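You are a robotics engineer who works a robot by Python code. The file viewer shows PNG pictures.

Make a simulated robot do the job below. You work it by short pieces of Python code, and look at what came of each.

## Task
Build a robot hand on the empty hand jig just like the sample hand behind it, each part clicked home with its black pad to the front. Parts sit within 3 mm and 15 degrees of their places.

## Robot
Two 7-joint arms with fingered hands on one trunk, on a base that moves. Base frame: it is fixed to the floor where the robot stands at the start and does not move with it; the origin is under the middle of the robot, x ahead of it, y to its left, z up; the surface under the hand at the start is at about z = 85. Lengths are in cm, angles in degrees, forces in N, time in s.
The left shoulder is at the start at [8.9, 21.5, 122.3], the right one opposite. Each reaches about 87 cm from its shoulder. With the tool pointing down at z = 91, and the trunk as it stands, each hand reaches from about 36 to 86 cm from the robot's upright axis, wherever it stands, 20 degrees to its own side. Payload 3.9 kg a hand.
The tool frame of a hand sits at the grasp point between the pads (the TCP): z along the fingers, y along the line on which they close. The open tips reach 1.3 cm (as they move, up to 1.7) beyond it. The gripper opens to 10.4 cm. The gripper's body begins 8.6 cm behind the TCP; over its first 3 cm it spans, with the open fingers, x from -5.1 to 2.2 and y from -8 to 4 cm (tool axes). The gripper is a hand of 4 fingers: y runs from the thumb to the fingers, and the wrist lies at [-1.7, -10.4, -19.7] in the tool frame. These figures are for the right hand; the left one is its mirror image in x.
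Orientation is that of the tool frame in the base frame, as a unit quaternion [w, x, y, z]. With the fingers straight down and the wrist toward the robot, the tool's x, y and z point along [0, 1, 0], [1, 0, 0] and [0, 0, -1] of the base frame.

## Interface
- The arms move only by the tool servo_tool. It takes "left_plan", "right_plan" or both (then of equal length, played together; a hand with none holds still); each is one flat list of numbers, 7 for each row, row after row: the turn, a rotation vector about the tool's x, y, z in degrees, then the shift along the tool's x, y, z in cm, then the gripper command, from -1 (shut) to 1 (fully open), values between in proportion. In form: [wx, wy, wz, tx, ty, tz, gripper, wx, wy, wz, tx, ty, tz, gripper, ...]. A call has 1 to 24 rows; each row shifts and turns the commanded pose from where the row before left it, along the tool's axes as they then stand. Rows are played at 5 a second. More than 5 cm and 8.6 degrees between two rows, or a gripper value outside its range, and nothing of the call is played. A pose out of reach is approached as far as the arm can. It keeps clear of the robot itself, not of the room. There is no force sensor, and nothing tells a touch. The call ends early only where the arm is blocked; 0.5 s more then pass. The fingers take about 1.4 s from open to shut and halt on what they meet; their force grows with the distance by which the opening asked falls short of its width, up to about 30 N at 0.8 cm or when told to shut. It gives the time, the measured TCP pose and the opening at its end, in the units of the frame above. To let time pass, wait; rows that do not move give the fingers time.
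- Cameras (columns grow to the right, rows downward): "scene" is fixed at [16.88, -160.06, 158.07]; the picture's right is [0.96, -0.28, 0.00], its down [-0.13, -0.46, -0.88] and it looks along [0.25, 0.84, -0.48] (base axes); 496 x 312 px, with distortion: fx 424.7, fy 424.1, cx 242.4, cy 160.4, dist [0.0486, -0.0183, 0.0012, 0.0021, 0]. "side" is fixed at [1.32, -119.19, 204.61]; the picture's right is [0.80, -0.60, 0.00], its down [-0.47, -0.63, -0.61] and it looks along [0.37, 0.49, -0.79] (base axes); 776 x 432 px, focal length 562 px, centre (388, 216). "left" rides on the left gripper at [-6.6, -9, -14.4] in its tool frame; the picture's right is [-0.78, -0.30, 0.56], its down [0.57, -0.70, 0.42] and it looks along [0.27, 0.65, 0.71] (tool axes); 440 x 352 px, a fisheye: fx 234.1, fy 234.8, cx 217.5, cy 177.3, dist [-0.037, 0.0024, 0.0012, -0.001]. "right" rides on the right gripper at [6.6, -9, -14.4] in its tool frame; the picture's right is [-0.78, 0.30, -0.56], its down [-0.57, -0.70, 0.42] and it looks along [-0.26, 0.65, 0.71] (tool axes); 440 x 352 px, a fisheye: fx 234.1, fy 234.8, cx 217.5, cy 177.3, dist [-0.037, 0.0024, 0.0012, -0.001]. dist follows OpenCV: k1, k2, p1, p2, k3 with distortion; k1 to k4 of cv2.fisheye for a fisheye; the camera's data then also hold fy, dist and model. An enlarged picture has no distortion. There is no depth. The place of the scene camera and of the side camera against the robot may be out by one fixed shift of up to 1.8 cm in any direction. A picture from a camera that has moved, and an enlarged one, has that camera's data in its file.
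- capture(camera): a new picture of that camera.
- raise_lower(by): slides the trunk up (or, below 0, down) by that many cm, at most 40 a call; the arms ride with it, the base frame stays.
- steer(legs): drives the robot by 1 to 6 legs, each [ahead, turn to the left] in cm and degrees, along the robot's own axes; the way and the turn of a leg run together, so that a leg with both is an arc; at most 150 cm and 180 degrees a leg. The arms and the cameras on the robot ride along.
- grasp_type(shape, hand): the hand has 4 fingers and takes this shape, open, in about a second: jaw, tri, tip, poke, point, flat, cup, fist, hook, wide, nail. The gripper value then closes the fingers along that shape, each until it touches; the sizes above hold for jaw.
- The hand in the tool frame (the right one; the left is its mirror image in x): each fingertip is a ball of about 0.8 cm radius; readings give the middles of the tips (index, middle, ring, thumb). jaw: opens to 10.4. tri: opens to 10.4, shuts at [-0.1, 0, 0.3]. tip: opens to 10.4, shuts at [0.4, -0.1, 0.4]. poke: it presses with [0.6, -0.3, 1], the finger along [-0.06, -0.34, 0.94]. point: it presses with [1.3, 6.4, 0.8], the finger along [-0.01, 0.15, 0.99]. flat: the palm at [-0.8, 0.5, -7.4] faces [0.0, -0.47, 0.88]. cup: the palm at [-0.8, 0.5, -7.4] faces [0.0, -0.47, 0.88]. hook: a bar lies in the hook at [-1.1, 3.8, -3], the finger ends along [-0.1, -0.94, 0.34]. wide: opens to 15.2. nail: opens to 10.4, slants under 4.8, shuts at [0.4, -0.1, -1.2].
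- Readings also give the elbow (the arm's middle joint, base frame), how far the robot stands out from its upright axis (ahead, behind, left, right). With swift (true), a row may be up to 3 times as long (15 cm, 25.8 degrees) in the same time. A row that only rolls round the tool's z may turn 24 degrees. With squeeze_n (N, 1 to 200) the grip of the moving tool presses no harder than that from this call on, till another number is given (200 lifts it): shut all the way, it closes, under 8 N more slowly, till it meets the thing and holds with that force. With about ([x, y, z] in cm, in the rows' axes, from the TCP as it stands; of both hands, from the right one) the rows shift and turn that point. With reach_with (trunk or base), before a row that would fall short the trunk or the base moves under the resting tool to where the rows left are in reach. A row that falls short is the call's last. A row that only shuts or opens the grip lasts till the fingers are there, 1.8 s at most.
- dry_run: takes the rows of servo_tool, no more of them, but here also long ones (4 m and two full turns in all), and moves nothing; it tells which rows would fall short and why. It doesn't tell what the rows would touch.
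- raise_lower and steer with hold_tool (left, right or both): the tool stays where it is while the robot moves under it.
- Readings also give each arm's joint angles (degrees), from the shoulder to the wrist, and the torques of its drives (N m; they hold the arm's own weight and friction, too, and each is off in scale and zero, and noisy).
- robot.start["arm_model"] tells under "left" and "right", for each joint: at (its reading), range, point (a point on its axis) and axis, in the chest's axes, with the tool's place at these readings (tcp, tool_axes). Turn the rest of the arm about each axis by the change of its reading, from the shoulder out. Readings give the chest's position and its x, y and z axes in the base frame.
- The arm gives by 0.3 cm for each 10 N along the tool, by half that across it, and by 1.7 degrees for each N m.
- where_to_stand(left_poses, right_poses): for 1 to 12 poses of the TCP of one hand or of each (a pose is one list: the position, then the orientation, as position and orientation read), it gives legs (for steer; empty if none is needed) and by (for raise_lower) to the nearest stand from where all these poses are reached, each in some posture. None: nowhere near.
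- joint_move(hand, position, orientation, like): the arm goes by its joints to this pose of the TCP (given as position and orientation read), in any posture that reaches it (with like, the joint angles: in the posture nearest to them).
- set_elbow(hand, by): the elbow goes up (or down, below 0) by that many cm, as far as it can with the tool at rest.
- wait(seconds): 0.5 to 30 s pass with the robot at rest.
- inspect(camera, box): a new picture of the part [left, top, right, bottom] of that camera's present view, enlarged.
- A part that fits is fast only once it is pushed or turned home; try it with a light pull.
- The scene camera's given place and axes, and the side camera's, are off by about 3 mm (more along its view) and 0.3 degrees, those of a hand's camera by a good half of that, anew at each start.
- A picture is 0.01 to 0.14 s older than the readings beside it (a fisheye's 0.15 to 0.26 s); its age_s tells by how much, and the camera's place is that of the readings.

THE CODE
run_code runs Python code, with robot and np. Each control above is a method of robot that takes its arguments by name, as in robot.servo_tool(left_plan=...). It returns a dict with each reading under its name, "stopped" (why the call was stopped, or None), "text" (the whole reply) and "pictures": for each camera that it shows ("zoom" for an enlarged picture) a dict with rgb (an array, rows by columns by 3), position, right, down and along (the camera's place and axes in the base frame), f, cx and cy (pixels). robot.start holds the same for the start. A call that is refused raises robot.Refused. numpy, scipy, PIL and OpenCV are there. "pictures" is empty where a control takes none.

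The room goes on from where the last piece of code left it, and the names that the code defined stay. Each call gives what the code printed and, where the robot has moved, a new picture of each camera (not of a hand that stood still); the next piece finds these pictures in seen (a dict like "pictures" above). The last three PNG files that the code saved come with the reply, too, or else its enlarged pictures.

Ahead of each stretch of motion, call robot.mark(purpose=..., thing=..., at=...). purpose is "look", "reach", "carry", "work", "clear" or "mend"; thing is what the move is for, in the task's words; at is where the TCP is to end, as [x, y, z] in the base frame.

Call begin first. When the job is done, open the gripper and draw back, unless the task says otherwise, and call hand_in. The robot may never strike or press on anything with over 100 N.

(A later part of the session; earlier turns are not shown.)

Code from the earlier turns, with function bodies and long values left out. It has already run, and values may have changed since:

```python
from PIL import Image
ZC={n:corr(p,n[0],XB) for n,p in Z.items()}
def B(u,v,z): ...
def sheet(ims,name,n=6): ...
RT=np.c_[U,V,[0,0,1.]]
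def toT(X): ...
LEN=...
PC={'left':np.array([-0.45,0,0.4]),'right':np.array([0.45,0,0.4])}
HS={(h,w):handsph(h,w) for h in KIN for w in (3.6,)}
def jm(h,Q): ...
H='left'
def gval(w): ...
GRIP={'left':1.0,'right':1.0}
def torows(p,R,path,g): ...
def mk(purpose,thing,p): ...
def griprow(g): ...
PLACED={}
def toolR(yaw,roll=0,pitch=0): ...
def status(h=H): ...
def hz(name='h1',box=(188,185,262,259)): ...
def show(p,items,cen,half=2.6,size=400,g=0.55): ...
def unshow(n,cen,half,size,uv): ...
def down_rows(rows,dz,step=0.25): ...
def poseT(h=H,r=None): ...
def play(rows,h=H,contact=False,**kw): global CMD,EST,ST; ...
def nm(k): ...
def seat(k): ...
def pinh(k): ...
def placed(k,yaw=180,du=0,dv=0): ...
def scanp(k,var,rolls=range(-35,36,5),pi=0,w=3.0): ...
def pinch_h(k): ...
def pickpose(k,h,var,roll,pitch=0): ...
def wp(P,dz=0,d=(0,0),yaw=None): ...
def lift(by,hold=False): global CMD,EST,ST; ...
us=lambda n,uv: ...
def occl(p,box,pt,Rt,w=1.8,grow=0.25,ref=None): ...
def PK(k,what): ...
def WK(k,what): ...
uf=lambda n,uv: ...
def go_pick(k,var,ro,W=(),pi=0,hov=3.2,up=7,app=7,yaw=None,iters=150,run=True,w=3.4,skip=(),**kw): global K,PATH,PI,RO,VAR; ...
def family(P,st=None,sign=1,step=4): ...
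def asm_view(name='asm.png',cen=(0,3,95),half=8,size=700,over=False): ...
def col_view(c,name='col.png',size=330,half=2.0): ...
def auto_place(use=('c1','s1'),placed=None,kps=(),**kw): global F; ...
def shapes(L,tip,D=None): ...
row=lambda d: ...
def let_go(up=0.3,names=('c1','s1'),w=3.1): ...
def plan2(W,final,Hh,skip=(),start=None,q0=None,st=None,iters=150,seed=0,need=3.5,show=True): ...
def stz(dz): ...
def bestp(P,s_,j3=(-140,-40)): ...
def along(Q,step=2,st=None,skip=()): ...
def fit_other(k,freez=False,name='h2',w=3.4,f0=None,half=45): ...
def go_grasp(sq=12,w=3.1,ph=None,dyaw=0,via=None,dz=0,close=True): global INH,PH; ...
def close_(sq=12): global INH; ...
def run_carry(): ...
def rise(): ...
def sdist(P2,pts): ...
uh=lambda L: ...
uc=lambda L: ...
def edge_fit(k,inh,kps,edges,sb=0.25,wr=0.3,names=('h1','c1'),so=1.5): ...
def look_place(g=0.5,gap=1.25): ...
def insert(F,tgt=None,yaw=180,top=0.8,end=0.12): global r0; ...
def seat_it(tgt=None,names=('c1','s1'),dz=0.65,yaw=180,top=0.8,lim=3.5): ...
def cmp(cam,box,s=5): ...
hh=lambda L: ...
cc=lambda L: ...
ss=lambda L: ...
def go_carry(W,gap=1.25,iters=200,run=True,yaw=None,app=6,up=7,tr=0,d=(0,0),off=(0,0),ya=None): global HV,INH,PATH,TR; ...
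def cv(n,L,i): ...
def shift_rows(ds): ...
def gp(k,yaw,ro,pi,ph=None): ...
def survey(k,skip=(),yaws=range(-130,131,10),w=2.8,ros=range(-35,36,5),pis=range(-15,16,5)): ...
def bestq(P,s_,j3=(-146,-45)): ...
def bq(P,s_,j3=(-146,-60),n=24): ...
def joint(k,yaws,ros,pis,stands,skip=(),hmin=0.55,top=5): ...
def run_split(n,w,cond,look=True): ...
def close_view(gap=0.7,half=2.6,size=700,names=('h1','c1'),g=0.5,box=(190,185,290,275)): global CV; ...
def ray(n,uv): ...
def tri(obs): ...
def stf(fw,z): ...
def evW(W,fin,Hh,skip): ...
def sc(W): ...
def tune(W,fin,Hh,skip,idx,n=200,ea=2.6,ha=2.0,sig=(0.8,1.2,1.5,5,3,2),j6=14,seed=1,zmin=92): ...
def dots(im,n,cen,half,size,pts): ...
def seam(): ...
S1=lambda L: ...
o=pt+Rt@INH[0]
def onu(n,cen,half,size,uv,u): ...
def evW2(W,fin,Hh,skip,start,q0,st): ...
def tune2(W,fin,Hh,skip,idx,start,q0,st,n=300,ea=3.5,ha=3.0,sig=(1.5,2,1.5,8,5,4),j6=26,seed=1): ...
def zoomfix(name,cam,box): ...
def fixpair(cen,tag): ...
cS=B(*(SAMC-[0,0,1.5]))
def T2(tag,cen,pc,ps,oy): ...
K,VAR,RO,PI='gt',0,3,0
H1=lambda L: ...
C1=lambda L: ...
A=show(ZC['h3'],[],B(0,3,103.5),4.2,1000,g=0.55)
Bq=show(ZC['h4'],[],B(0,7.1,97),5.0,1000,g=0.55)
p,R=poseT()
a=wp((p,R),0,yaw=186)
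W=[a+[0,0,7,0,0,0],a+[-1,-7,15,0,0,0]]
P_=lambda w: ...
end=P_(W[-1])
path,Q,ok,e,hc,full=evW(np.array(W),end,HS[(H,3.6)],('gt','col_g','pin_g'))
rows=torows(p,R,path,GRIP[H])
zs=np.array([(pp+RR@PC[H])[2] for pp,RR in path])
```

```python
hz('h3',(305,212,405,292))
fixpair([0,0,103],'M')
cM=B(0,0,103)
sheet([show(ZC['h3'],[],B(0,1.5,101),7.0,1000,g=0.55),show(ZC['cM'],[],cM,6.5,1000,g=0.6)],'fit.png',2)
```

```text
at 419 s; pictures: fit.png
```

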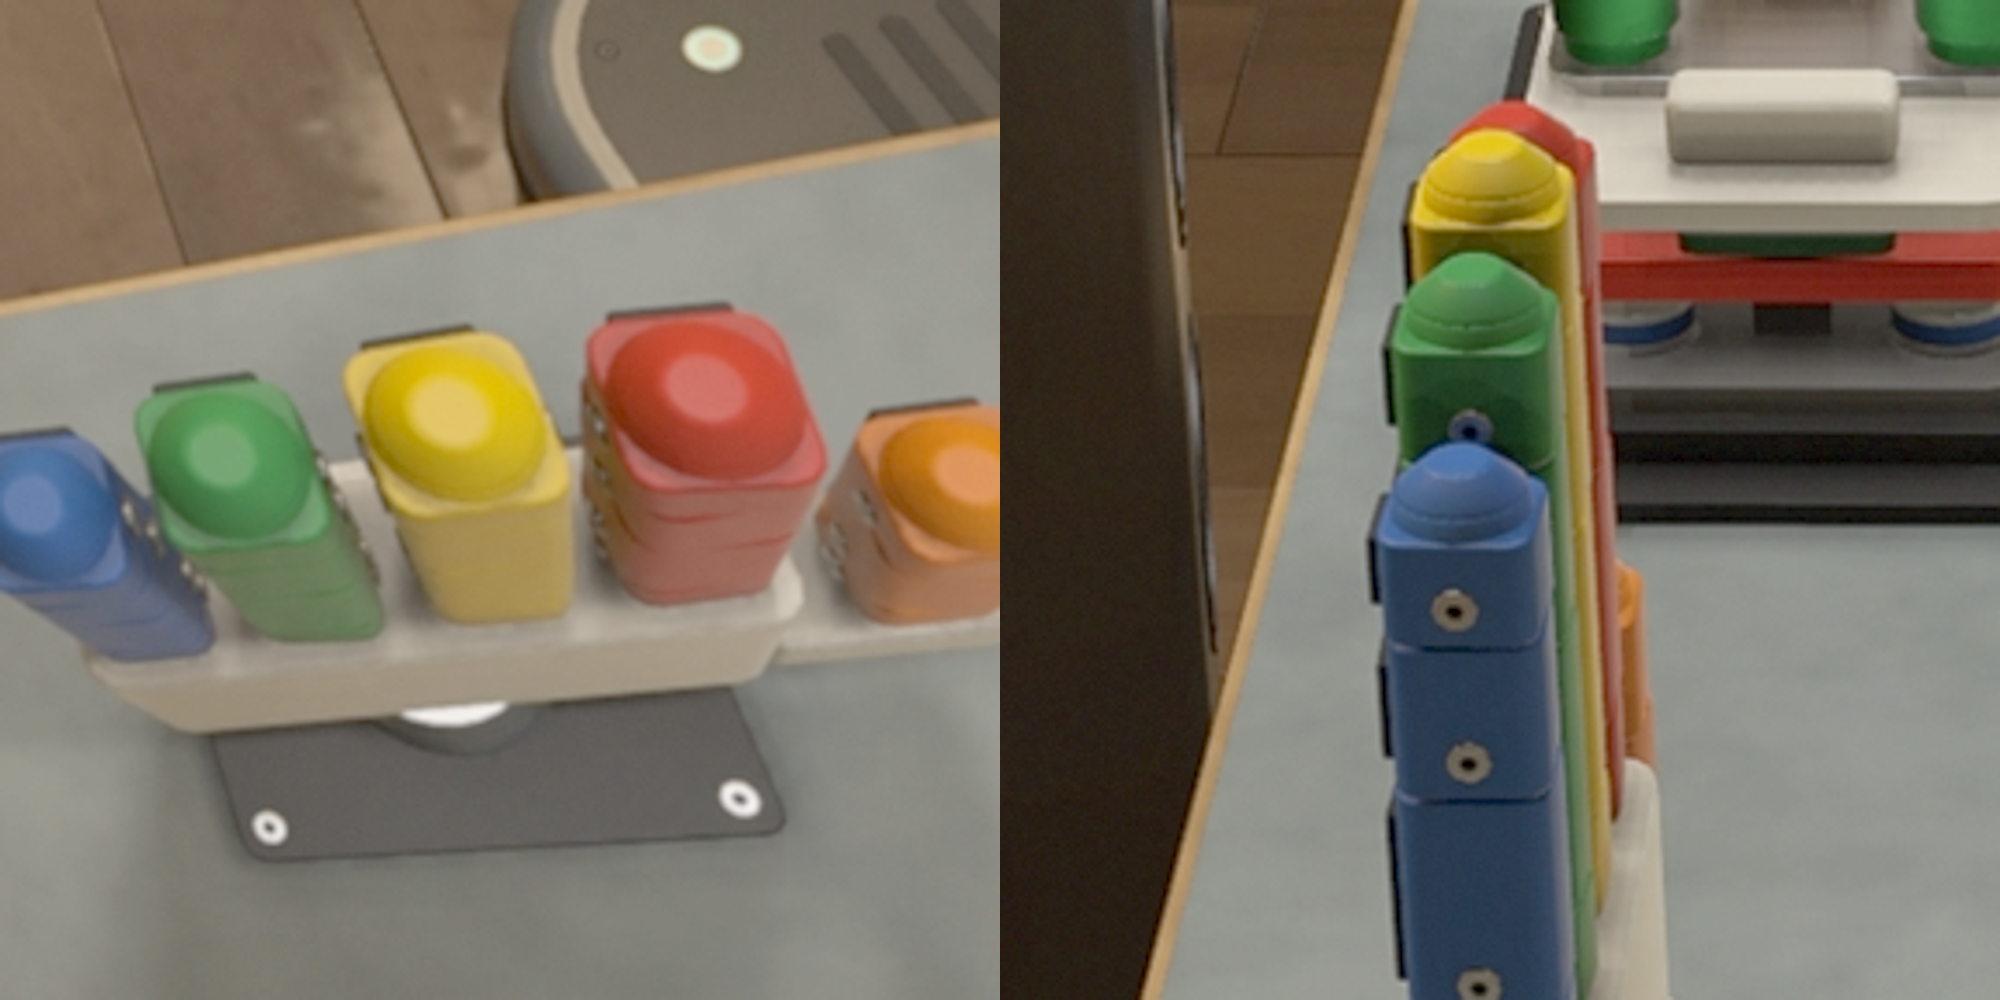

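```python
ch=B(0,1.5,101)
U=lambda uv:unshow('h3',ch,7.0,1000,uv); Cc=lambda uv:unshow('cM',cM,6.5,1000,(uv[0]-1000,uv[1]))
for n,a,b in (('r',(706,388),(1519,115)),('y',(449,413),(1494,144)),('g',(221,453),(1476,268)),('b',(32,502),(1460,456))):
    X,r=tri([('h3',U(a)),('cM',Cc(b))]); print(n,np.round(X,2),np.abs(r).max())
def onz(n,uv,z):
    o,d=ray(n,uv); oT=toT(o); dT=RT.T@d; return oT+(z-oT[2])/dT[2]*dT
for n,a,b,z in (('r',(608,315),(728,303),105.9),('y',(362,343),(470,326),106.7),('g',(156,388),(252,375),106.3),('o',(871,412),(975,400),98.5)):
    A_,B_=onz('h3',U(a),z),onz('h3',U(b),z); d=B_-A_; print(n,'pad turn',np.degrees(np.arctan2(-d[0],d[1])).round(1))
X,r=tri([('h3',U((968,476))),('h4',unshow('h4',B(0,7.1,97),5.0,1000,(478,463)))]); print('thumb',X,r)
# thumb dome of the sample, on the plane of its other domes
o,d=ray('sS',unshow('sS',cS,5.5,800,(1012-800,1215-800))); oT=toT(o); dT=RT.T@d
for v in (-1.55,-1.48,-1.4): print('sample thumb',(oT+(v-oT[1])/dT[1]*dT).round(2))
print(seat('ot'),LEN['ot'])
Image.fromarray(cmp('side',(240,30,600,400),2)).save('cmp1.png'); Image.fromarray(cmp('scene',(140,40,410,312),3)).save('cmp2.png')
```

```text
r [  0.04   3.65 106.77] 1.0
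y [  0.04   1.15 107.57] 0.3
g [  0.02  -1.32 107.05] 0.6
b [  0.01  -3.81 105.7 ] 0.3
r pad turn -4.1
y pad turn -0.5
g pad turn -1.6
o pad turn -1.4
Traceback (most recent call last):
  File "code332", line 9, in <module>
    X,r=tri([('h3',U((968,476))),('h4',unshow('h4',B(0,7.1,97),5.0,1000,(478,463)))]); print('thumb',X,r)
                                                   ~^^^^^^^^^^
  File "code13", line 11, in B
    def B(u,v,z): return J0+u*U+v*V+np.array([0,0,z])
                            ~^~
TypeError: unsupported operand type(s) for *: 'int' and 'function'
at 419 s; pictures: none, as the robot has not moved
```

```python
Uh=U; U=RT[:,0].copy(); print(B(1,0,0)-B(0,0,0), toT(B(3,4,5)))
X,r=tri([('h3',Uh((968,476))),('h4',unshow('h4',B(0,7.1,97),5.0,1000,(478,463)))]); print('thumb',X,r)
o,d=ray('sS',unshow('sS',cS,5.5,800,(1012-800,1215-800))); oT=toT(o); dT=RT.T@d
for v in (-1.55,-1.48,-1.4): print('sample thumb',(oT+(v-oT[1])/dT[1]*dT).round(2))
print(seat('ot'),LEN['ot'])
Image.fromarray(cmp('side',(240,30,600,400),2)).save('cmp1.png'); Image.fromarray(cmp('scene',(140,40,410,312),3)).save('cmp2.png')
```

```text
[ 0.96 -0.29  0.  ] [3. 4. 5.]
thumb [-0.1   7.02 97.92] [array([ 0.3, -0.8]), array([-0.7,  1.8])]
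sample thumb [32.35 -1.55 98.54]
sample thumb [32.4  -1.48 98.43]
sample thumb [32.46 -1.4  98.29]
[ 0.02  7.1  95.72] 1.98
at 422 s; pictures: cmp1.png, cmp2.png
```

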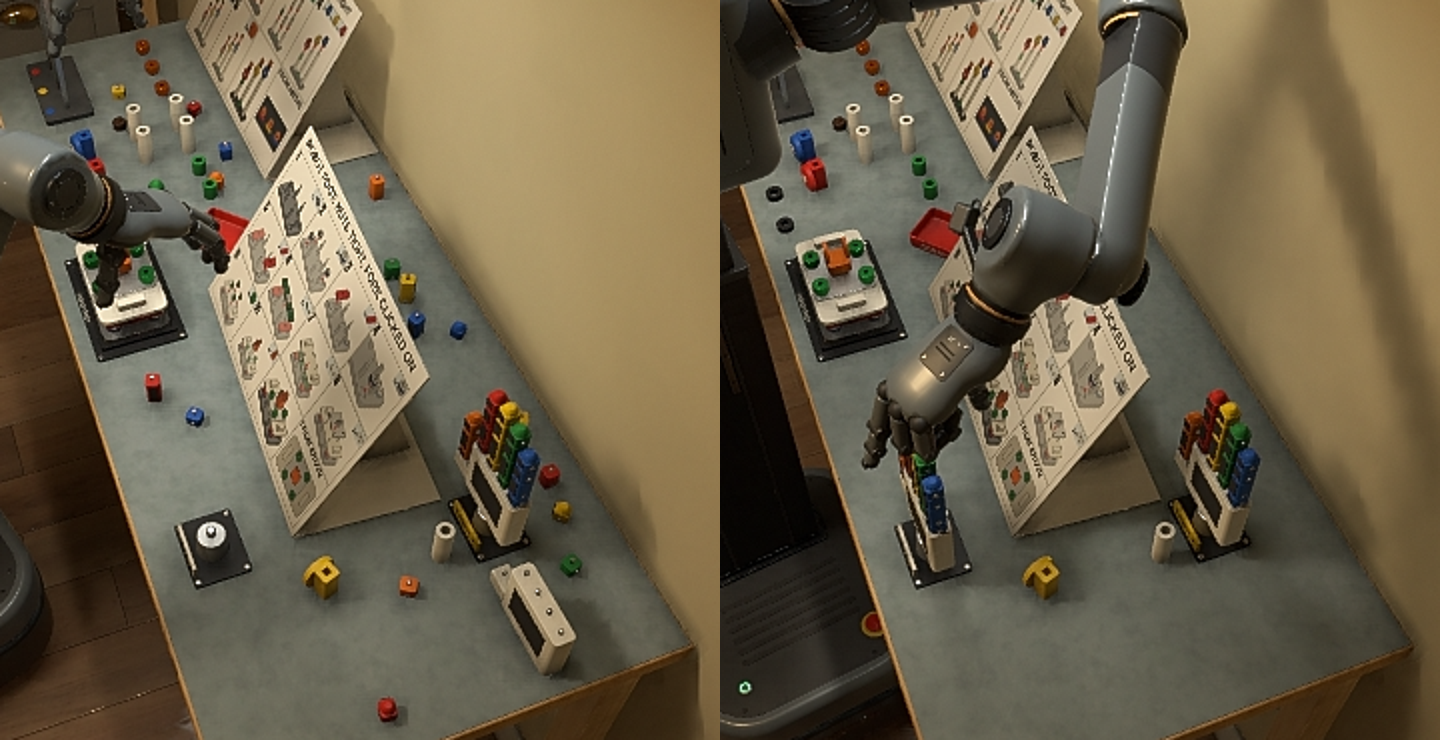

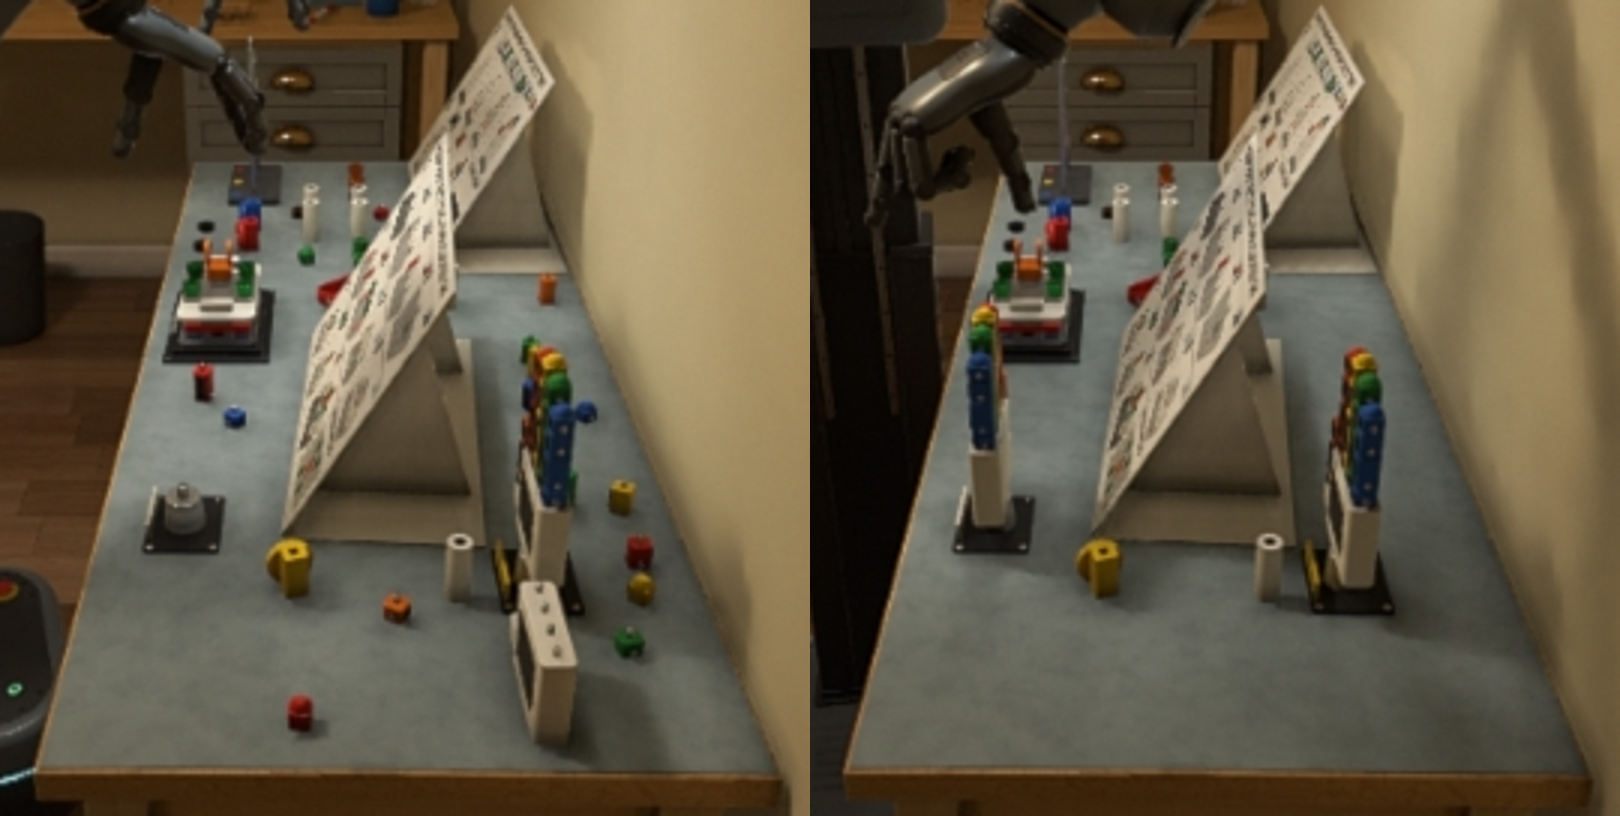

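```python
off=np.array([32.36-0.02,-8.58,0.02])
its=lambda o,keys:[(B(*(PLACED[j]['o']+o)),RT@PLACED[j]['R'],shapes(LEN[j],j[1]=='t'),1) for j in keys]
fixpair([0,5,96],'T'); fixpair(np.array([0,5,96])+off,'Z')
k1=['ot','ol','ok']
sheet([show(ZC['cT'],its(0,k1),B(0,7.1,95.5),4.5,660,g=0.6),show(ZC['sT'],its(0,k1),B(0,7.1,95.5),4.5,660,g=0.6),show(ZC['sZ'],its(off,k1),B(*(np.array([0,7.1,95.5])+off)),4.5,660,g=0.6)],'fit.png',3)
```

```text
at 424 s; pictures: fit.png
```

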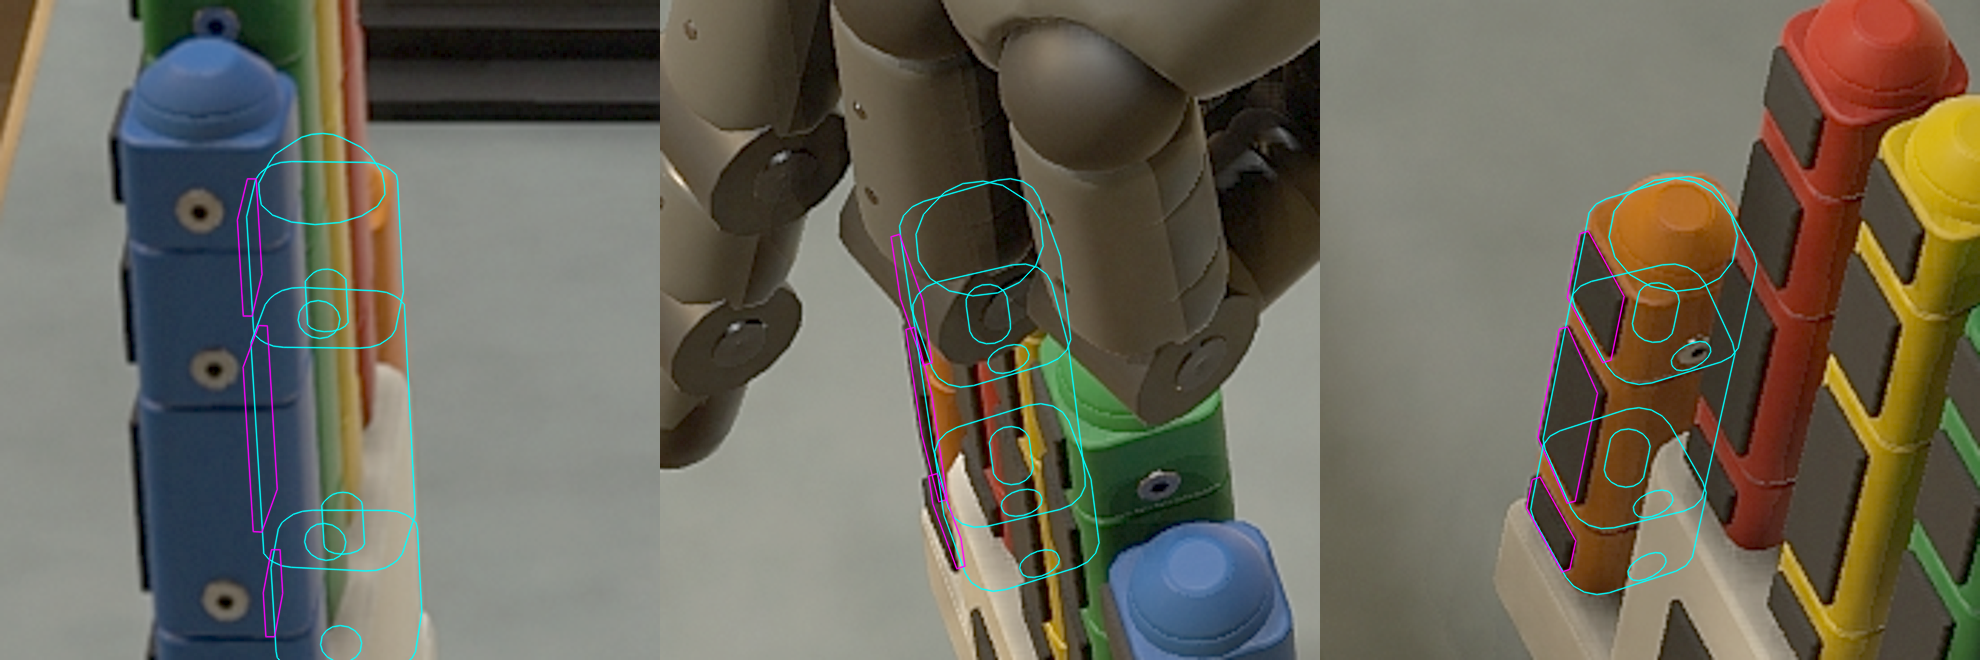

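Request:
hand_in()

```text
Handed in.
```

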